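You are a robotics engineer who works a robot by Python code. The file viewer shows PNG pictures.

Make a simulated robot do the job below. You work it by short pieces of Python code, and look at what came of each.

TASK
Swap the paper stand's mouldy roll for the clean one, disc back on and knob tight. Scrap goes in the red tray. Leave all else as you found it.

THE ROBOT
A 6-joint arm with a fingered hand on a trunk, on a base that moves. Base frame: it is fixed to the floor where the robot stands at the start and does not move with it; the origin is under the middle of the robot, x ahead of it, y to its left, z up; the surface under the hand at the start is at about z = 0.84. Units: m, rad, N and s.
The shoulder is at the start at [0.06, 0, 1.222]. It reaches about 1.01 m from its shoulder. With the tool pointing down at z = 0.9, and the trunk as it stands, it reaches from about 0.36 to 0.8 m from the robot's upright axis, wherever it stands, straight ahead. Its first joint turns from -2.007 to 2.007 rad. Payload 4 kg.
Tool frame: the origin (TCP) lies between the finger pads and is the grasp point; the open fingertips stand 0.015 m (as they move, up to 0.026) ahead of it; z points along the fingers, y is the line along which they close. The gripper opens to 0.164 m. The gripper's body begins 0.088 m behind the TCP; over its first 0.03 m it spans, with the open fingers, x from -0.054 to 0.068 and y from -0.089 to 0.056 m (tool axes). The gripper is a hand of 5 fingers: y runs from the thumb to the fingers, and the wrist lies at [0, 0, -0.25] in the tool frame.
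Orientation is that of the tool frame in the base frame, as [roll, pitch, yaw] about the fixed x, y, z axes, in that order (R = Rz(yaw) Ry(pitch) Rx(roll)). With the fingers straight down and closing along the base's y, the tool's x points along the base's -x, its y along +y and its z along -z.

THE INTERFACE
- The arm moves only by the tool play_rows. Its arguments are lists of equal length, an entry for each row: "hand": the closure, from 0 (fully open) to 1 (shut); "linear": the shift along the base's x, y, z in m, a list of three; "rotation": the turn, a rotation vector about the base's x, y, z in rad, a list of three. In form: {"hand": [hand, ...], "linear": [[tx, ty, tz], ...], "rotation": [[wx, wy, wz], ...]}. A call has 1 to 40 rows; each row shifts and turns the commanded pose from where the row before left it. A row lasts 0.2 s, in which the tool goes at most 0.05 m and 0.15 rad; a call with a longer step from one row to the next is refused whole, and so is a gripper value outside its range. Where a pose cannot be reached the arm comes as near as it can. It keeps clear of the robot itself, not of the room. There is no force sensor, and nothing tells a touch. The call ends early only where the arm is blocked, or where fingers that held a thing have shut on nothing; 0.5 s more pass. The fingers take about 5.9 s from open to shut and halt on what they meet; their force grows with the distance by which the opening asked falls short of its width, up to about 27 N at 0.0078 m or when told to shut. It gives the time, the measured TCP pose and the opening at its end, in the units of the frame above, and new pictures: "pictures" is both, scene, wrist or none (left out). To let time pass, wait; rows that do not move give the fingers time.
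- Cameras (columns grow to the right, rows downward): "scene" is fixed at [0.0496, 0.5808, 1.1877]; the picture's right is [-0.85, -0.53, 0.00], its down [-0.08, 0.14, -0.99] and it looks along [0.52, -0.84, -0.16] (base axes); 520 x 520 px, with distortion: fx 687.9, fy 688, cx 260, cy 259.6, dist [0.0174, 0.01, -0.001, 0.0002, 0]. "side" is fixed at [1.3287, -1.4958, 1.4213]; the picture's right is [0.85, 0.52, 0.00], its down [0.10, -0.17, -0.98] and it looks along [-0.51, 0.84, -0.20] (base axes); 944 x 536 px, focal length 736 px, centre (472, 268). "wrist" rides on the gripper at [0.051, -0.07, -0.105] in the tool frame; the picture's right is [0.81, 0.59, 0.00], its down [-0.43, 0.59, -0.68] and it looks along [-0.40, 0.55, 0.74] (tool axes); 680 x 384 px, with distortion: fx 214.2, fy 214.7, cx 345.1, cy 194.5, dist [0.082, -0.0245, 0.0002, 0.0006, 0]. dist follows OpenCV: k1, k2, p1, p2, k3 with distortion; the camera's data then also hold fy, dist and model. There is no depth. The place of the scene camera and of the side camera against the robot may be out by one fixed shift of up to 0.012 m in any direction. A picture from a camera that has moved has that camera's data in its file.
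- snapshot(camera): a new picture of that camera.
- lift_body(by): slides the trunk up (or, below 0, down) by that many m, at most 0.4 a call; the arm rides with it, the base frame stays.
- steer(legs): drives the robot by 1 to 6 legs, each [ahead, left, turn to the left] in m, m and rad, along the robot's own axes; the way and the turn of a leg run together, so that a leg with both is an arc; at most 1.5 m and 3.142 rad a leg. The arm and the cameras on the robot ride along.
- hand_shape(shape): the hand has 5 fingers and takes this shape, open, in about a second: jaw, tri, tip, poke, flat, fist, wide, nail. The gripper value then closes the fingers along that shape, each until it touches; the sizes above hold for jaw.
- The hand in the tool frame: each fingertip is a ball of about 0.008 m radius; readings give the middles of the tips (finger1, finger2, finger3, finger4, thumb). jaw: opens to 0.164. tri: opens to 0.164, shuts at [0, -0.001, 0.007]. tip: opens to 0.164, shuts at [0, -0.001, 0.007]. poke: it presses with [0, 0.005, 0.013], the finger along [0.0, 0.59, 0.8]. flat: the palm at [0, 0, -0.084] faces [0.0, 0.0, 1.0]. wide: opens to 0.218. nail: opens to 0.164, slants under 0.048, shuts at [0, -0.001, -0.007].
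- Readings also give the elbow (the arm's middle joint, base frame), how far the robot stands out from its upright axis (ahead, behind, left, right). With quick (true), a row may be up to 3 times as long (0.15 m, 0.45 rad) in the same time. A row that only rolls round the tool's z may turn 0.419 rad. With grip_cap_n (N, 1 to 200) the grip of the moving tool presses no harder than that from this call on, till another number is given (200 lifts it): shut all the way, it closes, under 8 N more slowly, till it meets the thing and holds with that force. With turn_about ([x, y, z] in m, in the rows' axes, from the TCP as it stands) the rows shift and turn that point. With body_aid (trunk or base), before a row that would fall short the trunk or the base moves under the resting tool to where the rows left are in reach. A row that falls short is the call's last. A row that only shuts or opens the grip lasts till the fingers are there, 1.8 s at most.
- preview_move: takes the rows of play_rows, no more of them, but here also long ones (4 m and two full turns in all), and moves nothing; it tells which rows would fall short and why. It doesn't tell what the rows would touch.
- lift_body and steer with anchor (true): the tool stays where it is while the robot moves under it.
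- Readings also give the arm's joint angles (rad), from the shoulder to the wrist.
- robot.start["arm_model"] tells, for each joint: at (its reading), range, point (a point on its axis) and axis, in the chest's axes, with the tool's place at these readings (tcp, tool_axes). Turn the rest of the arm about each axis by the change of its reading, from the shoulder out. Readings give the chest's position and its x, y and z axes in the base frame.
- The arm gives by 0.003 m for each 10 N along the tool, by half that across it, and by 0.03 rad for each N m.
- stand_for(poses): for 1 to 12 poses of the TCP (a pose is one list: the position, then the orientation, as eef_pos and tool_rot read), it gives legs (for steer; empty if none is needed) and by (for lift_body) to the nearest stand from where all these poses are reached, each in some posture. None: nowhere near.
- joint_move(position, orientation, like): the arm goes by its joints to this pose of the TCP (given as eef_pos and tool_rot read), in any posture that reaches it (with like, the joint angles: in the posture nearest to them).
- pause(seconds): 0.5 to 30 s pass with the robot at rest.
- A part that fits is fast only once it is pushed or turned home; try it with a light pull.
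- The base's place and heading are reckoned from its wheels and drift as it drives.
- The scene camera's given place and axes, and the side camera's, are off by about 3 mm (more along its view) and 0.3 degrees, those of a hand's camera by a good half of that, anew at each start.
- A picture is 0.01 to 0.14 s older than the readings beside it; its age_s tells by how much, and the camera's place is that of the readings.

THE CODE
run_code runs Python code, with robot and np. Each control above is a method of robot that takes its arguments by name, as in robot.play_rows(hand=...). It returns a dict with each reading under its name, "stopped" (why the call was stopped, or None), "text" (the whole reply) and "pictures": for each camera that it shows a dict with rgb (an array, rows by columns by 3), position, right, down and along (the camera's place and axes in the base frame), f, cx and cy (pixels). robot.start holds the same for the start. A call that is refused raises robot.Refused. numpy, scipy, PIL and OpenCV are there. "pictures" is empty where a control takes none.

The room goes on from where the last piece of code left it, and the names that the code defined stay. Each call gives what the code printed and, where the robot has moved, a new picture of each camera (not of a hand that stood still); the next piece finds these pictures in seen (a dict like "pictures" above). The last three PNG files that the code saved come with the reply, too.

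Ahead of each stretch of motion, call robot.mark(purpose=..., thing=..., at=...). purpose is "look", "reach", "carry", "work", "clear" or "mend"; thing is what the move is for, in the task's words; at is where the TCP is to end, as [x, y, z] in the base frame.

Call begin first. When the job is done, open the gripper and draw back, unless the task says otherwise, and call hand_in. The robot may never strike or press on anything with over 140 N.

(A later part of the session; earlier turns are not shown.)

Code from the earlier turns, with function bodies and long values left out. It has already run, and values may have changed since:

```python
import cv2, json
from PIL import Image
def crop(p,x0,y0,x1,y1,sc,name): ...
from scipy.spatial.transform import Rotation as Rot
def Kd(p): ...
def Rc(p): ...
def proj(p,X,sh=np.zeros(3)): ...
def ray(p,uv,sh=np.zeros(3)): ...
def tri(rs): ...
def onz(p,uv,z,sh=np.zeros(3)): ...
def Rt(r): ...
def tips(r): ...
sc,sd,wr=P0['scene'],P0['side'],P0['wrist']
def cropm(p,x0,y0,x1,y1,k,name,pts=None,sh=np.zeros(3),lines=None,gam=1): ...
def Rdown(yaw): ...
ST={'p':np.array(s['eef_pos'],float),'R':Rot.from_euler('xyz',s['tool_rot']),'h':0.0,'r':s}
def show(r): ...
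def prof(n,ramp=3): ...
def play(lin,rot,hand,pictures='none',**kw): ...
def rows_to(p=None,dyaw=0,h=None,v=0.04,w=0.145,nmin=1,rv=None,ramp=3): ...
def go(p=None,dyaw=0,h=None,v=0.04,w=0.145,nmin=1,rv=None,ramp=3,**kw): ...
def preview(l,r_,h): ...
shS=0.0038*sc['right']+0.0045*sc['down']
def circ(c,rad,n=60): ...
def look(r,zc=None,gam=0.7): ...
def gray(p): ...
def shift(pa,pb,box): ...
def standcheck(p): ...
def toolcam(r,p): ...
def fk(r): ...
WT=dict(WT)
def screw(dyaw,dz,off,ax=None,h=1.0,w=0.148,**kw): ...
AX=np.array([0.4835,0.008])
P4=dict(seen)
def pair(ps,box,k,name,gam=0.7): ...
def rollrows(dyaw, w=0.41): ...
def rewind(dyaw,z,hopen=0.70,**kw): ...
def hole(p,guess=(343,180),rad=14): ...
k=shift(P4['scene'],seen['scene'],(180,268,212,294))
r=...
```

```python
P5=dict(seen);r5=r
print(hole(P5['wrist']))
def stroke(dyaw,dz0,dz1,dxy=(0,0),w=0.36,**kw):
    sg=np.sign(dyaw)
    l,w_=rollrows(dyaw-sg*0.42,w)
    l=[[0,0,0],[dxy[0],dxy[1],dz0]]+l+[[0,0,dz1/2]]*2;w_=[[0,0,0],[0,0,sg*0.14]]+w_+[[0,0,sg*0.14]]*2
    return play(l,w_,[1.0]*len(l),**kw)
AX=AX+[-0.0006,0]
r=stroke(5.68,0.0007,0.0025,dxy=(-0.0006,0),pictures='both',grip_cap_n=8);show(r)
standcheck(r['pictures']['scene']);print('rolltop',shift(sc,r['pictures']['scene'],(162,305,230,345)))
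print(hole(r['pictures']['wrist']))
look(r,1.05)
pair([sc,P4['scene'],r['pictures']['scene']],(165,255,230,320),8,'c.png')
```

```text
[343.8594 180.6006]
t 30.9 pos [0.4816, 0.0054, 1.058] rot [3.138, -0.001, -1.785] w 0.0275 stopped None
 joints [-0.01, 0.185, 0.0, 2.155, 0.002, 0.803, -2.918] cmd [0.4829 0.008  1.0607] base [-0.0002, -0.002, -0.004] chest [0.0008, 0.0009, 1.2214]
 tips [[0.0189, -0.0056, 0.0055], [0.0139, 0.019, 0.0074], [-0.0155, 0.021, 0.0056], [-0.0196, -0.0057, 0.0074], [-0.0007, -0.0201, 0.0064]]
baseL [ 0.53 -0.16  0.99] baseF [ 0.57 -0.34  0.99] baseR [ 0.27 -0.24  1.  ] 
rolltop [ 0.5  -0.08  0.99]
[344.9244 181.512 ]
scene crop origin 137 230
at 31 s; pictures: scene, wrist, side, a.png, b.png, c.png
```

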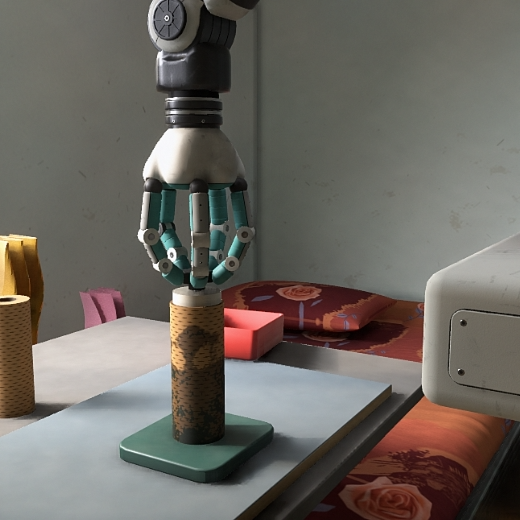

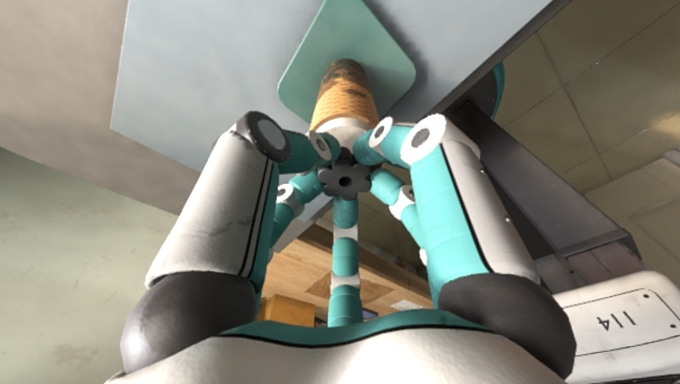

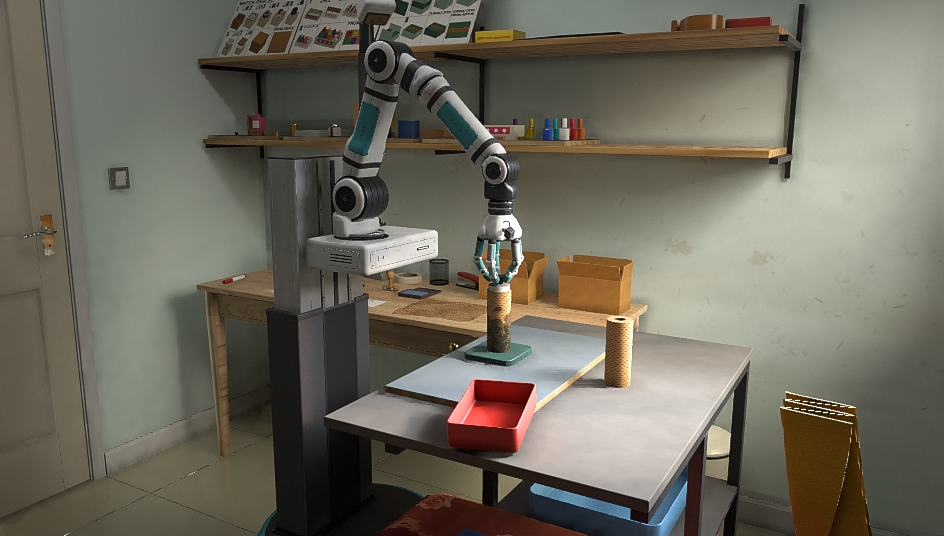

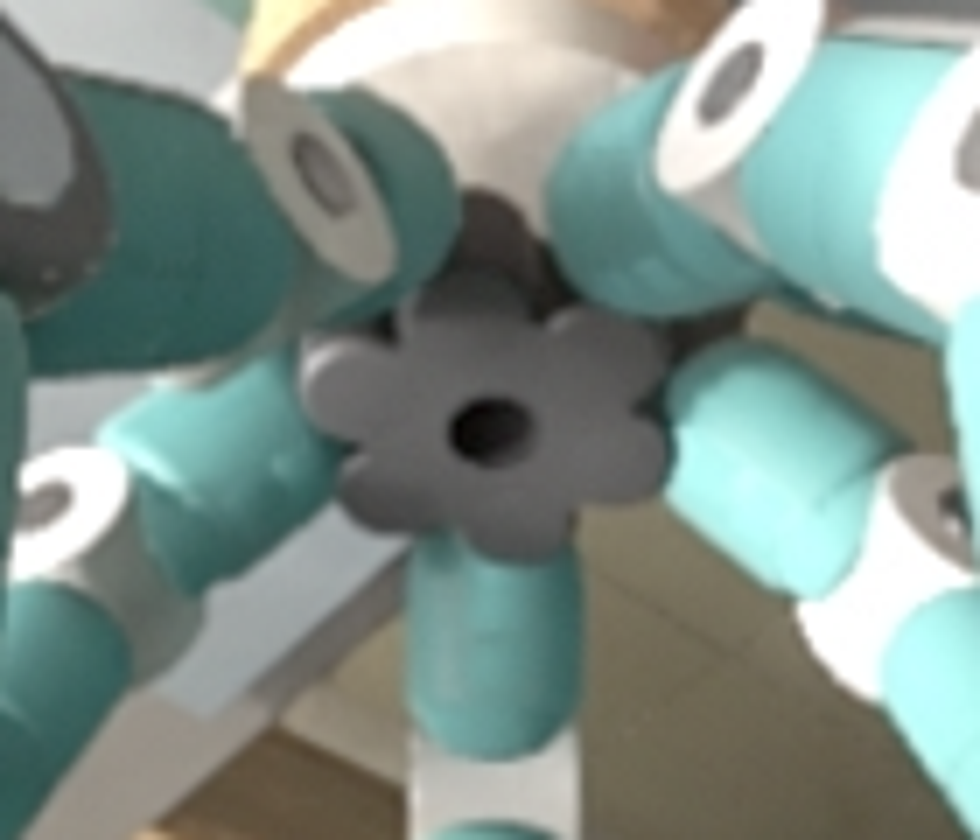

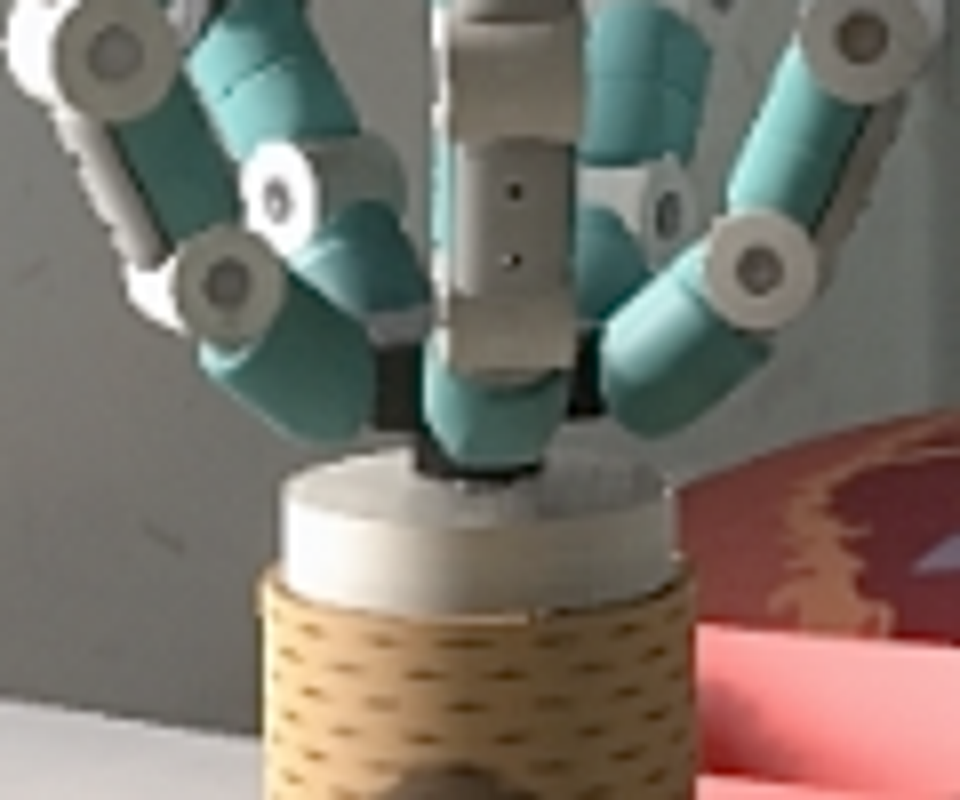

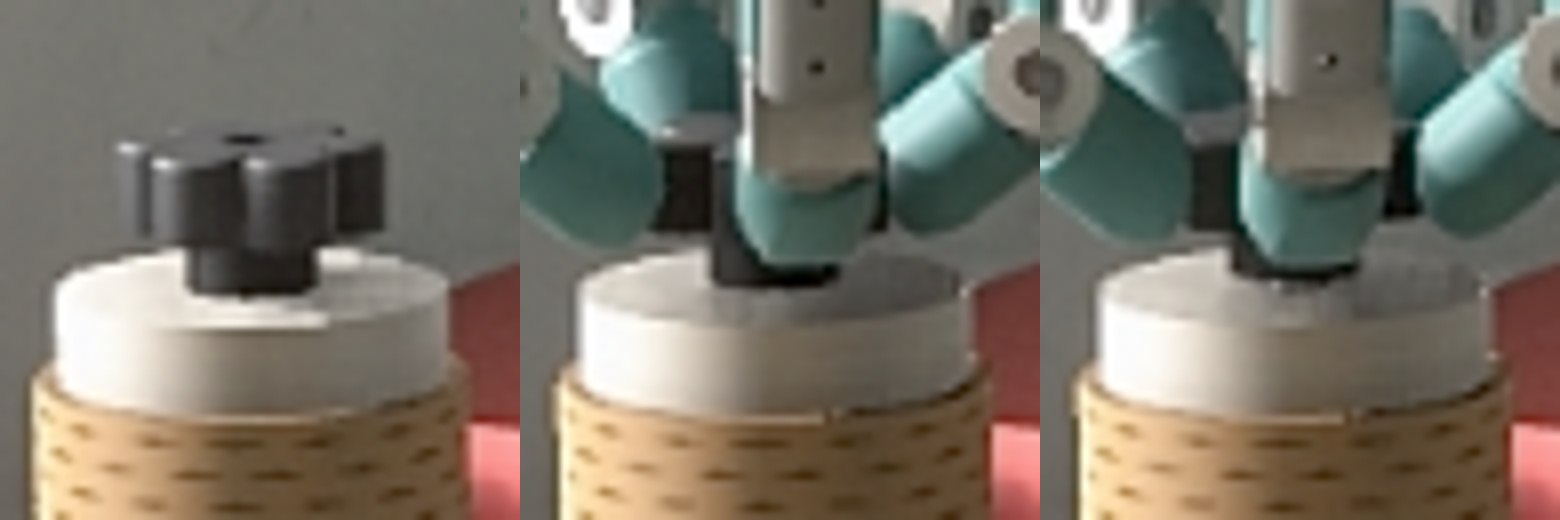

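```python
P6=dict(seen);r6=r
def rewind2(dyaw,z,hopen=0.70):
    sg=np.sign(dyaw);d=np.r_[AX,z]-ST['p']
    l,w_=rollrows(dyaw-sg*(0.14+np.pi))
    ra=play([[0,0,0],d]+l,[[0,0,0],[0,0,sg*0.14]]+w_,[hopen]*(len(l)+2),pictures='both')
    l,w_=rollrows(sg*np.pi)
    rb=play(l,w_,[hopen]*len(l),pictures='both')
    return ra,rb
robot.mark(purpose='work',thing='knob',at=[0.4825,0.0075,1.06])
ra,rb=rewind2(-5.236,1.0587)
for q in(ra,rb):
    uv=hole(q['pictures']['wrist']);print(q['eef_pos'],q['tool_rot'],uv,onz(WT,uv,0.002))
r=stroke(5.236,0.0007,0.0028,pictures='both');show(r)
standcheck(r['pictures']['scene']);print('rolltop',shift(sc,r['pictures']['scene'],(162,305,230,345)))
print(hole(r['pictures']['wrist']))
print('hand',shift(P6['scene'],r['pictures']['scene'],(160,90,230,130)),'knob',shift(P6['scene'],r['pictures']['scene'],(170,260,225,285)))
pair([ra['pictures']['wrist'],rb['pictures']['wrist']],(295,120,395,220),7,'a.png')
pair([rb['pictures']['scene'],P6['scene'],r['pictures']['scene']],(165,255,230,320),8,'c.png')
```

```text
[0.4815, 0.005, 1.0583] [-3.137, 0.002, 2.398] [350.3487 176.4569] [ 0.0049 -0.001   0.002 ]
[0.4807, 0.0061, 1.0581] [3.14, 0.001, -0.748] [341.1086 178.2635] [-0.0007 -0.0033  0.002 ]
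t 41.2 pos [0.4794, 0.0062, 1.0596] rot [3.14, 0.001, -1.781] w 0.0275 stopped None
 joints [-0.012, 0.176, 0.0, 2.161, 0.003, 0.805, -2.92] cmd [0.4829 0.008  1.0622] base [-0.0003, -0.002, -0.004] chest [0.0001, 0.0011, 1.2214]
 tips [[0.0213, -0.0059, 0.0063], [0.0128, 0.0171, 0.0075], [-0.0119, 0.02, 0.0066], [-0.0228, -0.0074, 0.0072], [0.0001, -0.0222, 0.006]]
baseL [ 0.56 -0.21  0.99] baseF [ 0.61 -0.37  0.99] baseR [ 0.32 -0.29  1.  ] 
rolltop [ 0.51 -0.09  0.99]
[343.6405 177.8473]
hand [ 1.47 -2.26  0.98] knob [ 0.82 -1.68  0.84]
at 41 s; pictures: scene, wrist, side, a.png, c.png
```

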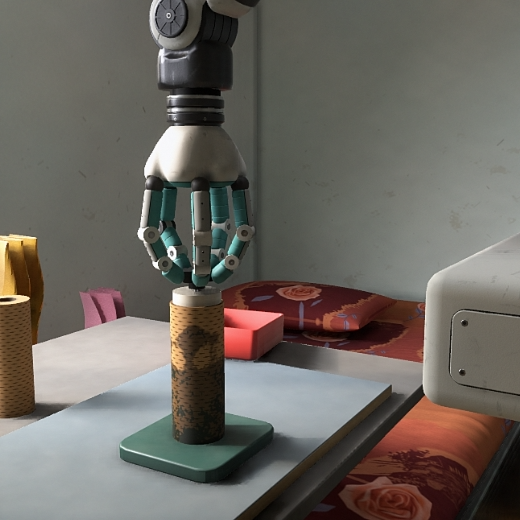

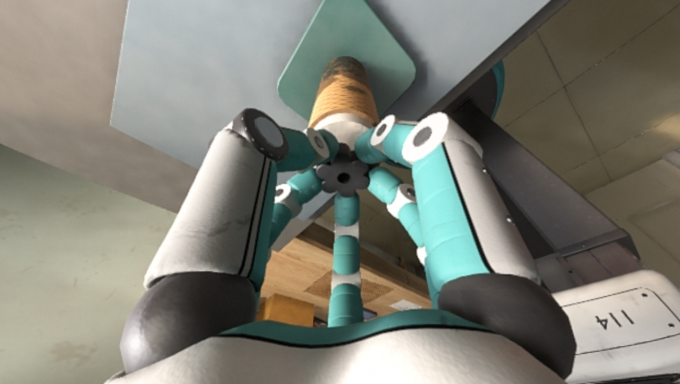

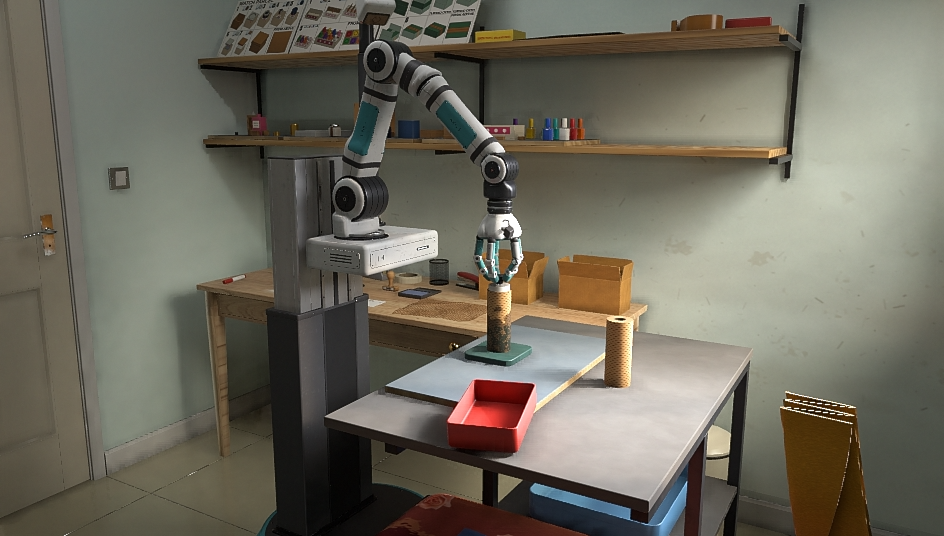

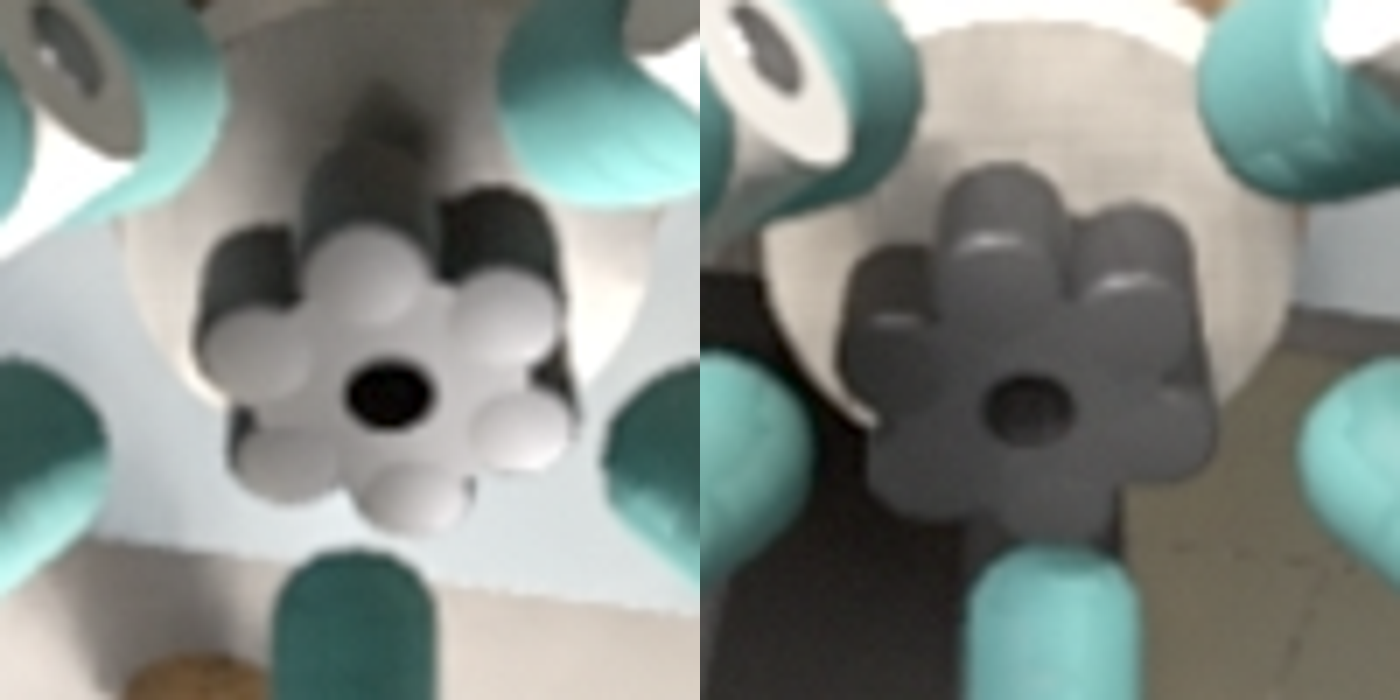

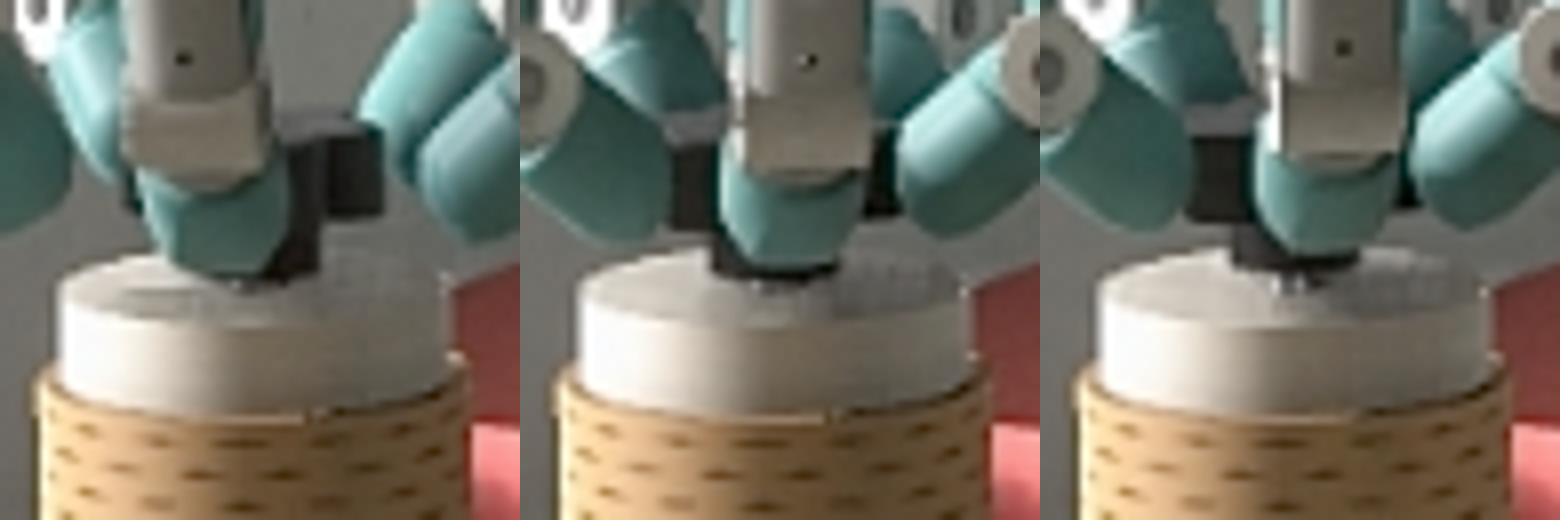

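```python
P7=dict(seen);r7=r
AX=np.array([0.4817,0.0098])
def neckrow(p):
    g=gray(p)[275:297,190:204].mean(1);return np.round(g).astype(int)
robot.mark(purpose='work',thing='knob',at=[0.481,0.008,1.061])
rb=rewind(-5.236,1.0587,pictures='both');print(rb['eef_pos'],hole(rb['pictures']['wrist']))
r=stroke(5.236,0.0007,0.0033,pictures='both');show(r)
standcheck(r['pictures']['scene']);print('rolltop',shift(sc,r['pictures']['scene'],(162,305,230,345)))
print(hole(r['pictures']['wrist']))
print('hand',shift(P7['scene'],r['pictures']['scene'],(160,90,230,130)))
pair([rb['pictures']['wrist'],r['pictures']['wrist']],(295,120,395,220),7,'a.png')
pair([rb['pictures']['scene'],P7['scene'],r['pictures']['scene']],(165,255,230,320),8,'c.png')
```

```text
[0.4804, 0.0078, 1.0571] [344.9197 178.9316]
t 50.8 pos [0.4808, 0.0068, 1.0586] rot [3.141, 0.003, -1.787] w 0.0277 stopped None
 joints [-0.016, 0.176, 0.0, 2.164, 0.005, 0.801, -2.915] cmd [0.4817 0.0098 1.0627] base [-0.0003, -0.002, -0.004] chest [0.0015, 0.0006, 1.2222]
 tips [[0.0212, -0.0074, 0.007], [0.0143, 0.0187, 0.0064], [-0.0142, 0.0189, 0.0075], [-0.0198, -0.0078, 0.0073], [0.0001, -0.02, 0.0058]]
baseL [ 0.57 -0.2   0.99] baseF [ 0.62 -0.38  0.99] baseR [ 0.3  -0.28  1.  ] 
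rolltop [ 0.5  -0.08  0.99]
[345.8625 178.9961]
hand [-1.37  0.95  0.99]
at 51 s; pictures: scene, wrist, side, a.png, c.png
```

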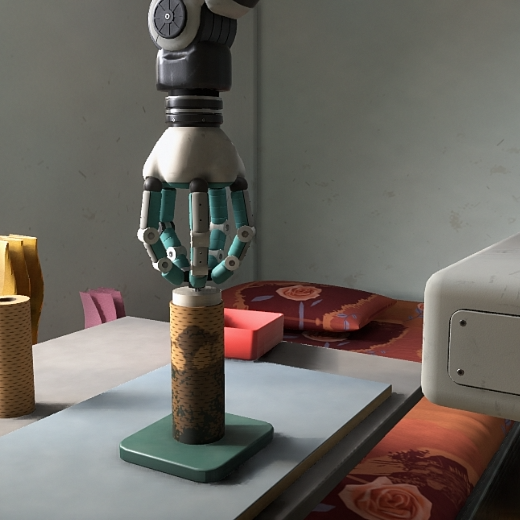

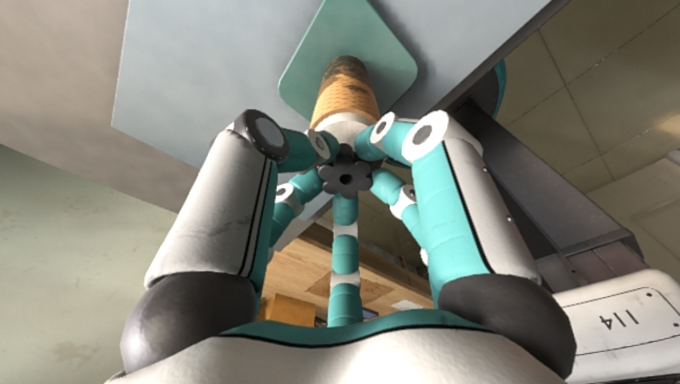

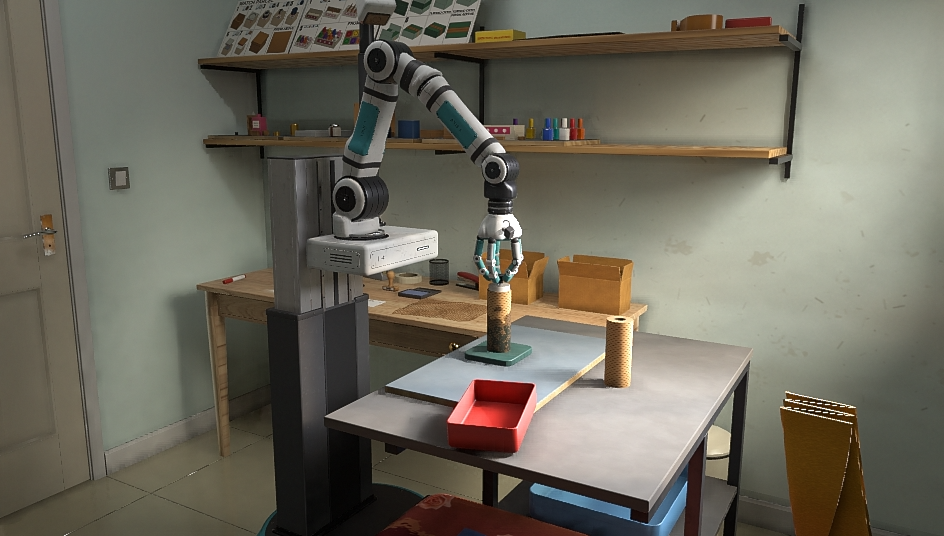

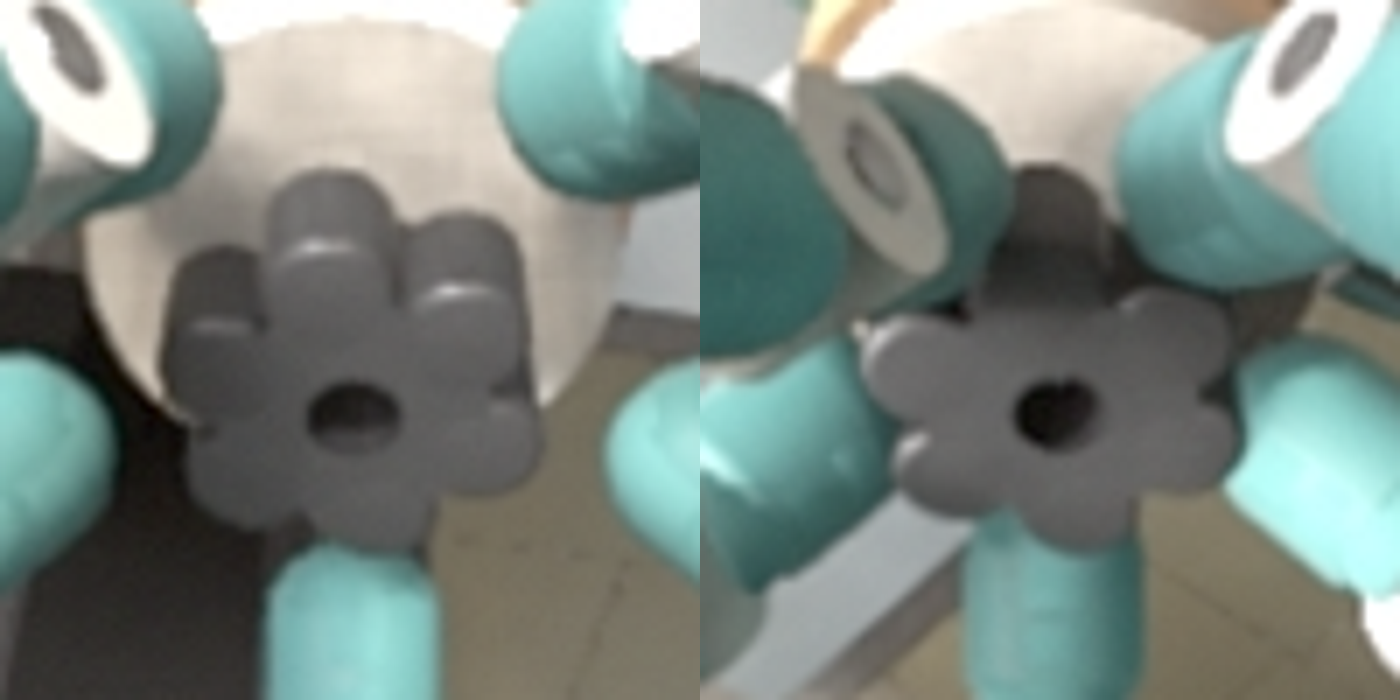

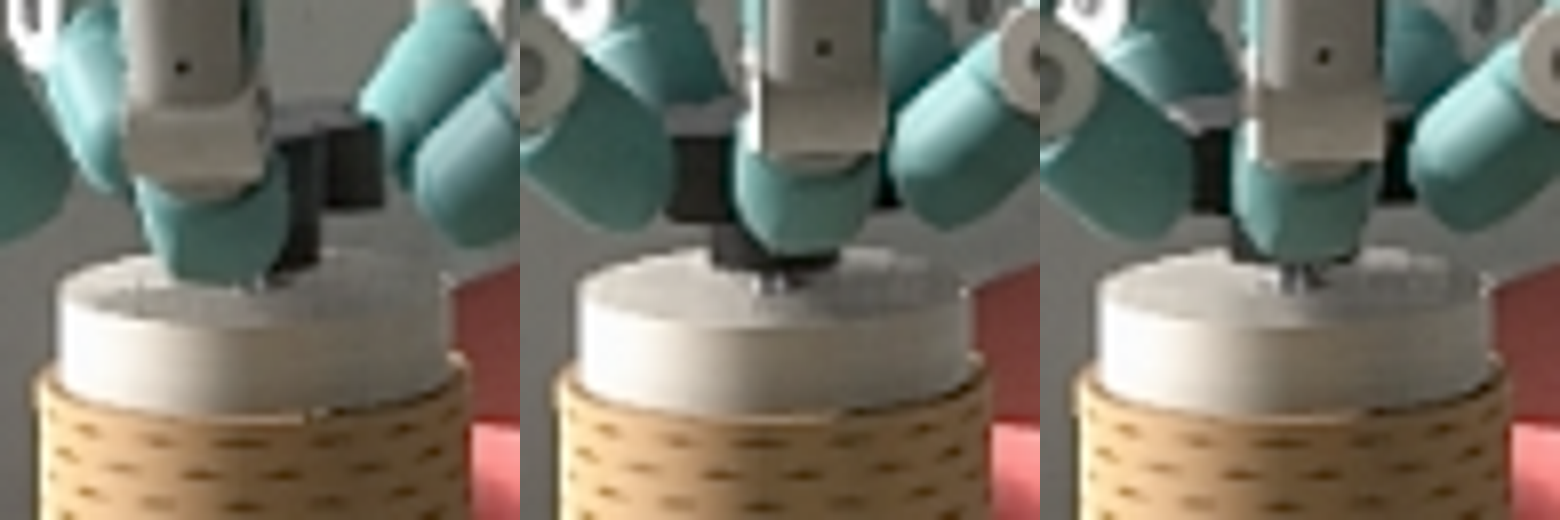

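```python
def rise(a,b): return shift(a['pictures']['scene'],b['pictures']['scene'],(150,30,240,92))
print('last',rise(rb,r))
zg=1.0587;turned=0.0+5.68+5.68+5.236*2
def one():
    global zg,turned,r,rb
    zg+=0.00105
    robot.mark(purpose='work',thing='knob',at=[0.481,0.008,zg+0.002])
    rb=rewind(-5.236,zg,pictures='both')
    r=stroke(5.236,0.0007,0.0033,pictures='both');turned+=5.236
    k=rise(rb,r);print('turns',turned/2/np.pi,'rise',k,r['eef_pos'],r['grip_width'],hole(rb['pictures']['wrist']),hole(r['pictures']['wrist']))
    standcheck(r['pictures']['scene'])
    return k
for i in range(2):
    k=one()
    if k is None or k[1]<-2.0 or r['stopped']: break
pair([rb['pictures']['wrist'],r['pictures']['wrist']],(295,120,395,220),7,'a.png')
pair([P7['scene'],rb['pictures']['scene'],r['pictures']['scene']],(165,255,230,320),8,'c.png')
```

```text
last [ 1.28 -1.47  0.99]
turns 4.3080059996114235 rise [ 2.04 -3.93  1.  ] [0.4796, 0.0072, 1.0619] 0.0269 [345.2195 178.6225] [346.4823 179.0405]
baseL [ 0.59 -0.19  0.99] baseF [ 0.61 -0.41  0.99] baseR [ 0.28 -0.31  1.  ]
at 61 s; pictures: scene, wrist, side, a.png, c.png
```

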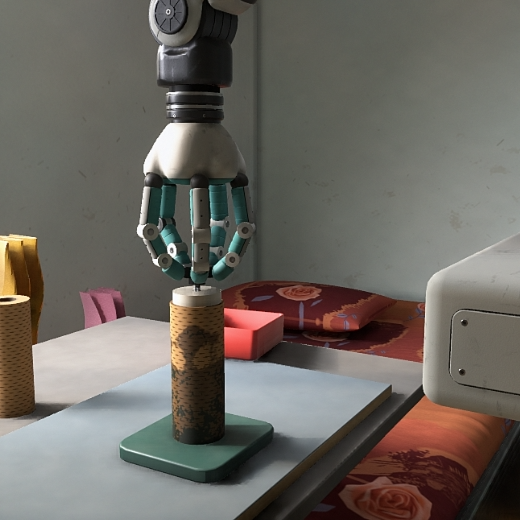

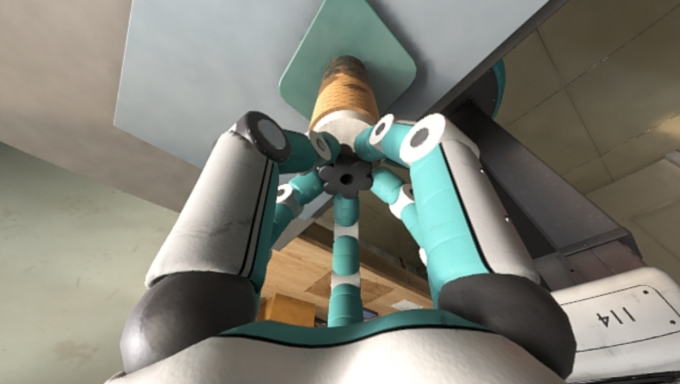

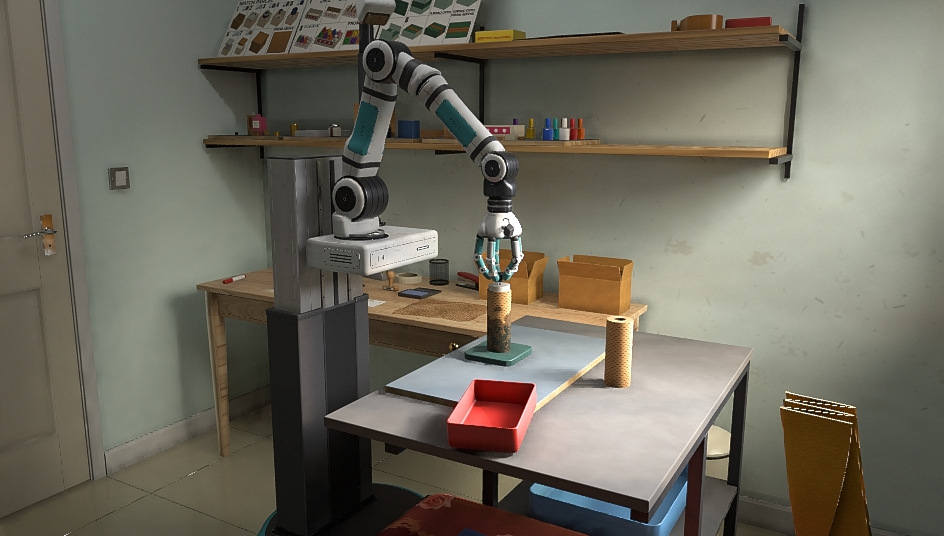

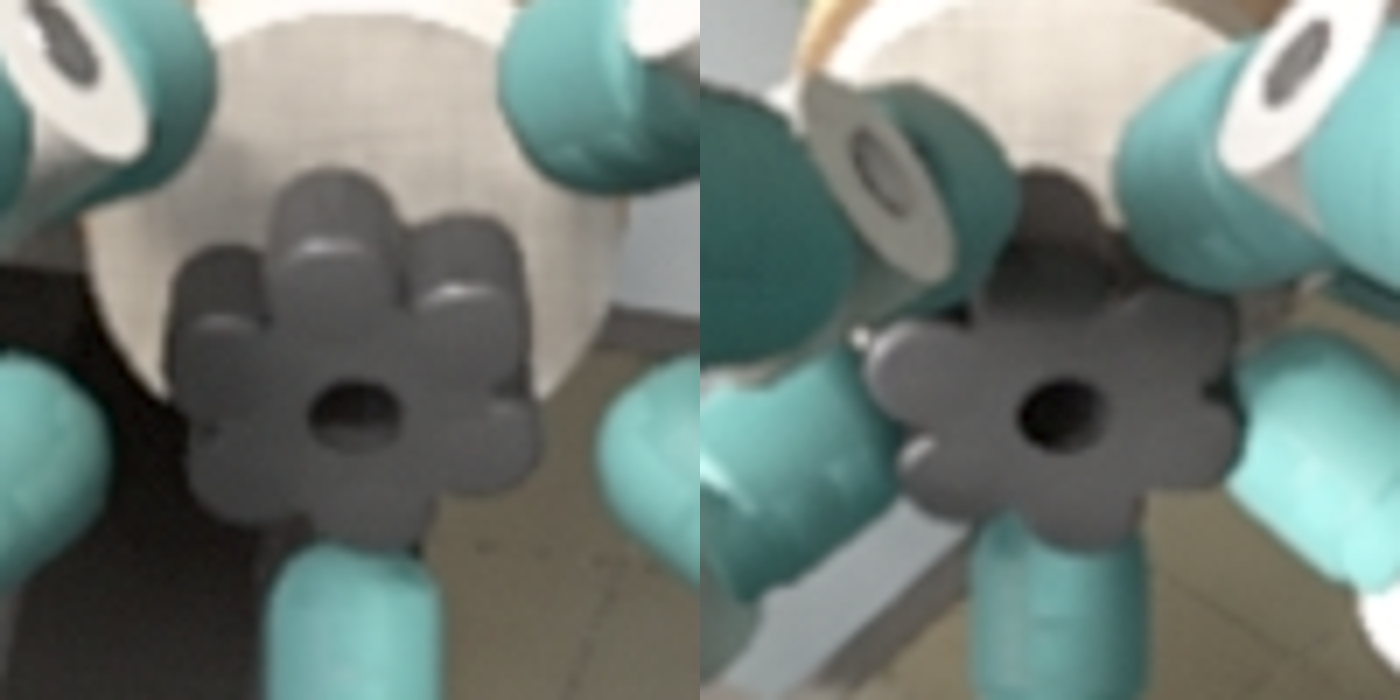

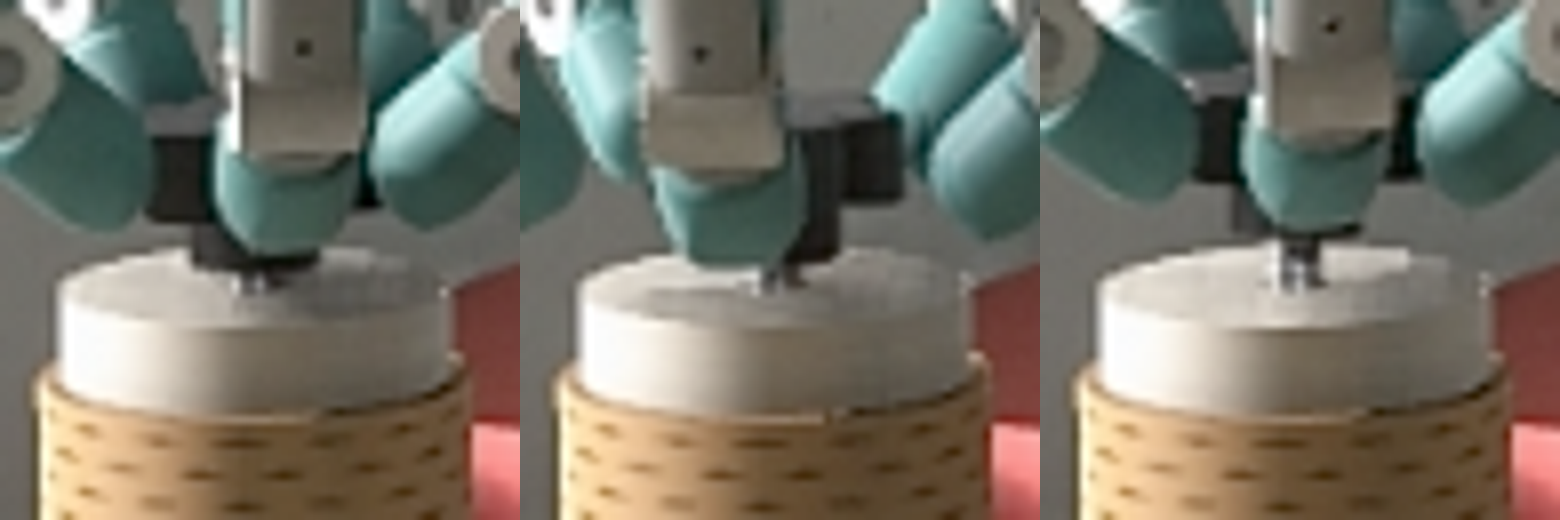

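```python
P8=dict(seen);r8=r;C8=ST['p'].copy();R8=ST['R'];print(C8)
print(proj(sc,[[0.50,0.17,0.856],[0.59,0.14,0.856],[0.52,0.19,0.856]],shS))
robot.mark(purpose='carry',thing='knob',at=[0.50,0.175,0.879])
r=go(ST['p']+[0,0,0.025],v=0.006,pictures='both');show(r)
standcheck(r['pictures']['scene']);print(hole(r['pictures']['wrist']))
look(r,1.06)
```

```text
[0.4817 0.0098 1.0637]
[[ 75.507  509.9148]
 [ 35.0586 472.8743]
 [ 43.1301 513.7146]]
t 62.7 pos [0.4809, 0.0087, 1.0872] rot [-3.14, 0.001, -1.788] w 0.027 stopped None
 joints [-0.016, 0.127, 0.0, 2.14, 0.0, 0.873, -2.909] cmd [0.4817 0.0098 1.0887] base [-0.0003, -0.002, -0.004] chest [0.002, 0.0013, 1.2224]
 tips [[0.0213, -0.0061, 0.0069], [0.0126, 0.0192, 0.0069], [-0.0143, 0.0196, 0.0065], [-0.0214, -0.007, 0.0063], [0.0006, -0.0198, 0.0064]]
baseL [ 0.57 -0.2   0.99] baseF [ 0.64 -0.42  0.99] baseR [ 0.29 -0.31  1.  ] 
[345.6478 179.6156]
scene crop origin 135 221
at 63 s; pictures: scene, wrist, side, a.png, b.png
```

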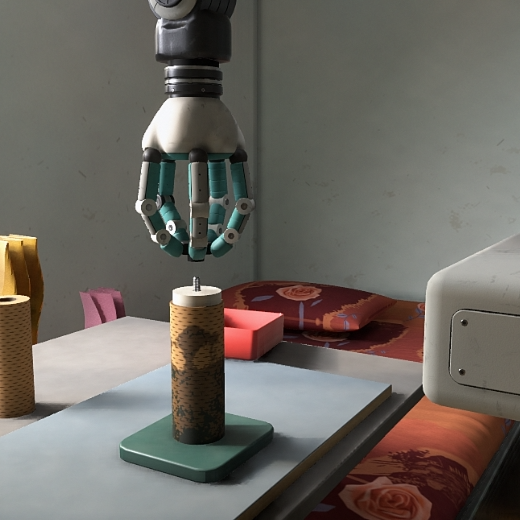

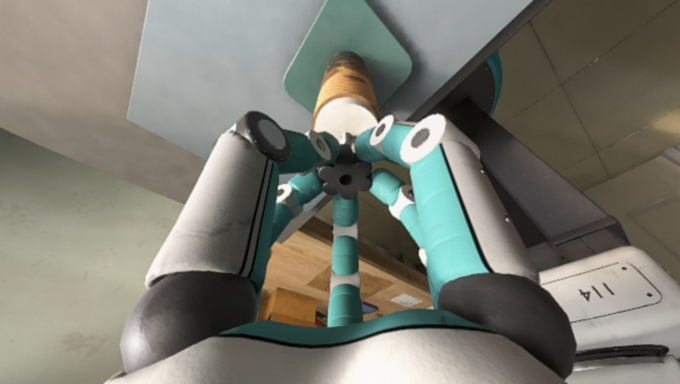

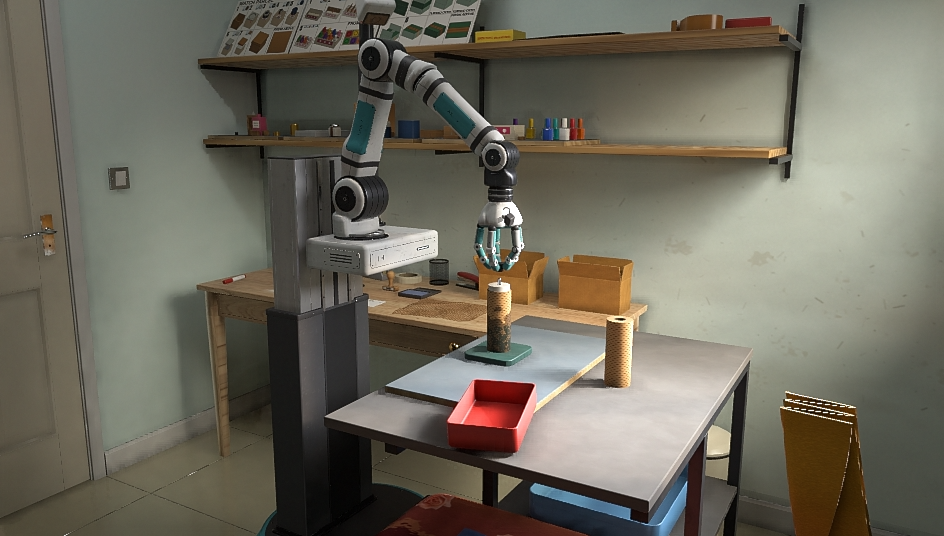

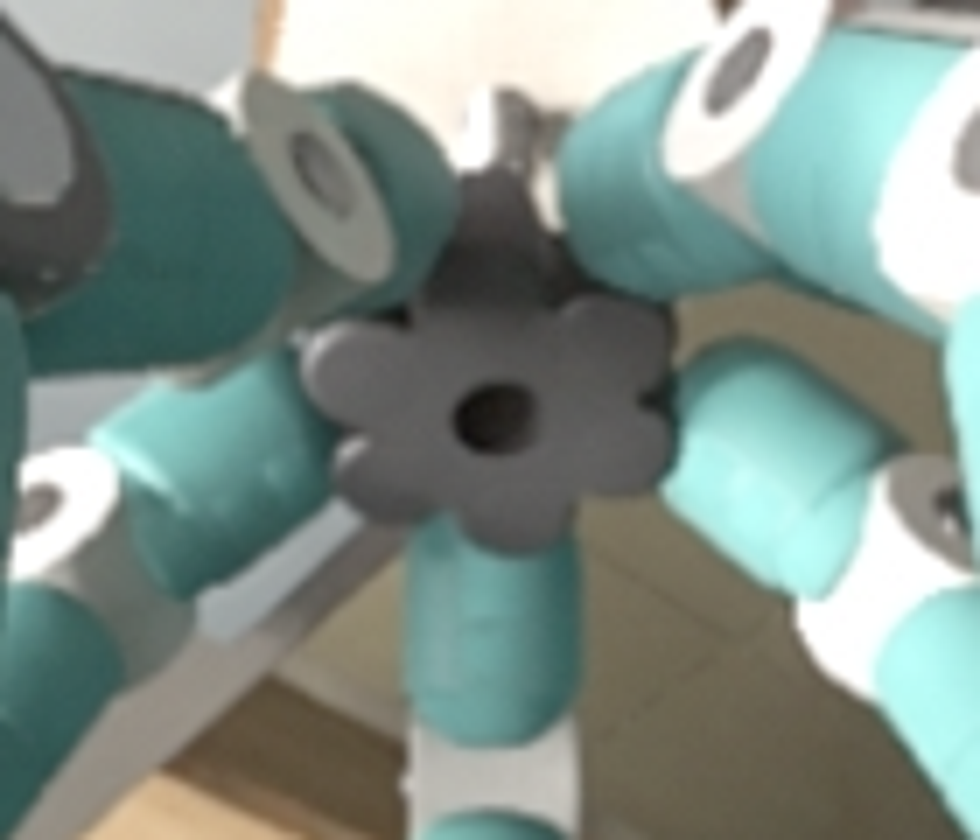

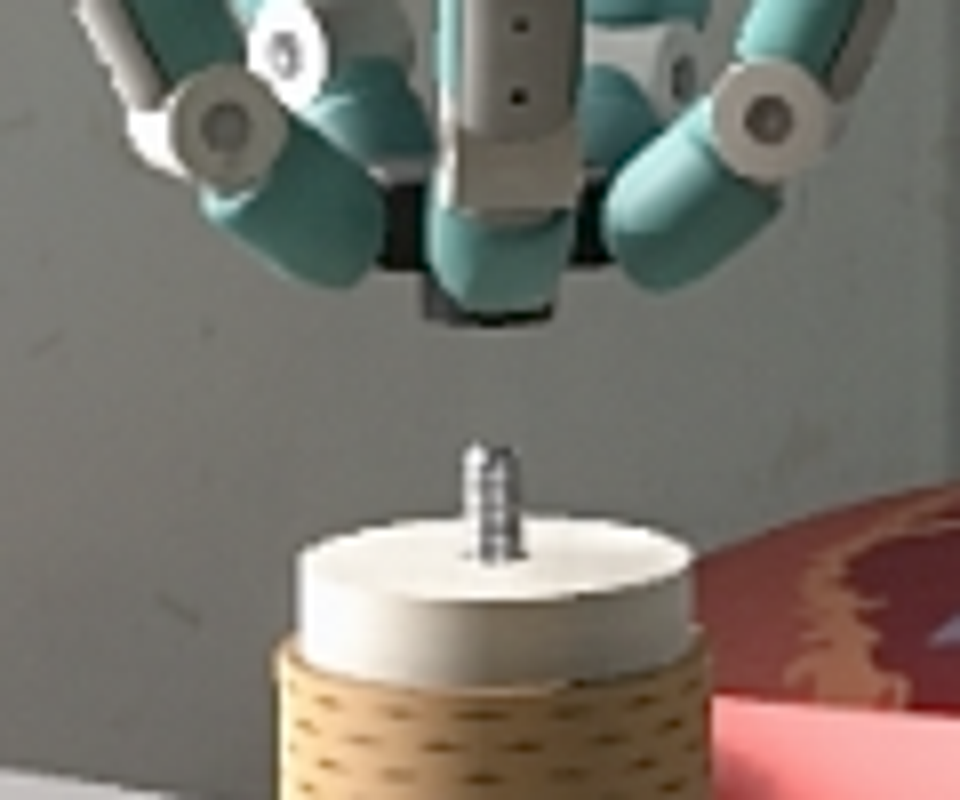

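```python
P9=dict(seen);r9=r;C9=ST['p'].copy()
shS=0.0032*sc['right']+0.0045*sc['down']
# board height from the base plate's corner
X=onz(sc,(815/4,260+843/4),0.874,shS);o,v=ray(sc,(815/4,260+892/4),shS);t=np.linalg.norm((X-o)[:2])/np.linalg.norm(v[:2]);print('base corner',X,'board z',(o+t*v)[2])
print('board corner',tri([ray(wr,(310,174)),ray(P9['wrist'],(127.5,120)),ray(P8['wrist'],(113,125.5))]))
def path_rows(pts,dyaw=0,h=None,v=0.04,rad=0.04,a=0.012,vend=0.004,yawspan=(0,1),rv=None,hspan=0):
    P=[ST['p'].copy()]+[np.array(p,float) for p in pts];D=[P[0]]
    for i in range(1,len(P)-1):
        u=P[i]-P[i-1];w=P[i+1]-P[i];lu,lw=np.linalg.norm(u),np.linalg.norm(w)
        ri=rad[i-1] if hasattr(rad,'__len__') else rad
        A=P[i]-u/lu*min(ri,lu*(1 if i==1 else .5));B=P[i]+w/lw*min(ri,lw*(1 if i==len(P)-2 else .5))
        D+=[(1-t)**2*A+2*t*(1-t)*P[i]+t*t*B for t in np.linspace(0,1,20)]
    D=np.array(D+[P[-1]]);S=np.r_[0,np.cumsum(np.linalg.norm(np.diff(D,axis=0),axis=1))];Lt=S[-1]
    rv=np.array([0,0,dyaw],float) if rv is None else np.array(rv,float)
    n=2
    while True:
        i=np.arange(n);st=np.minimum(np.minimum(vend+a*i,vend+a*(n-1-i)),v)
        if st.sum()>=Lt:
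            sN=np.r_[0,np.cumsum(st)]/st.sum()
            f=np.clip((sN-yawspan[0])/(yawspan[1]-yawspan[0]),0,1)
            if np.diff(f).max()*np.linalg.norm(rv)<=0.148: break
        n+=1
    Q=np.c_[[np.interp(sN*Lt,S,D[:,k]) for k in range(3)]].T
    h=ST['h'] if h is None else h
    return np.diff(Q,axis=0),np.outer(np.diff(f),rv),[h if x>=hspan else ST['h'] for x in sN[1:]]
KS=np.array([0.505,0.155])
L=path_rows([[*KS,1.095],[*KS,0.890]],rad=0.06)
print(len(L[0]),preview(*L))
r=play(*L,pictures='both');show(r)
look(r,0.875)
```

```text
base corner [0.4248 0.0755 0.874 ] board z 0.861319550765669
board corner (array([0.6912, 0.2857, 0.8515]), [np.float64(0.002809499290974358), np.float64(0.0011341937029519065), np.float64(0.001735990917753526)])
12 every row is in reach
fingertips at the last pose, as now bent (base frame): [[0.504, 0.131, 0.882], [0.482, 0.144, 0.882], [0.488, 0.171, 0.883], [0.515, 0.172, 0.883], [0.523, 0.149, 0.883]]
t 65.4 pos [0.5039, 0.1527, 0.8868] rot [-3.141, 0.001, -1.788] w 0.0269 stopped None
 joints [-0.33, 0.651, 0.0, 2.009, 0.0, 0.482, -2.595] cmd [0.505 0.155 0.89 ] base [-0.0003, -0.002, -0.004] chest [0.0015, 0.0033, 1.2222]
 tips [[0.02, -0.007, 0.008], [0.0142, 0.0194, 0.0062], [-0.0134, 0.0193, 0.0057], [-0.0217, -0.006, 0.0057], [0.0002, -0.0194, 0.007]]
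scene crop origin 26 436
at 65 s; pictures: scene, wrist, side, a.png, b.png
```

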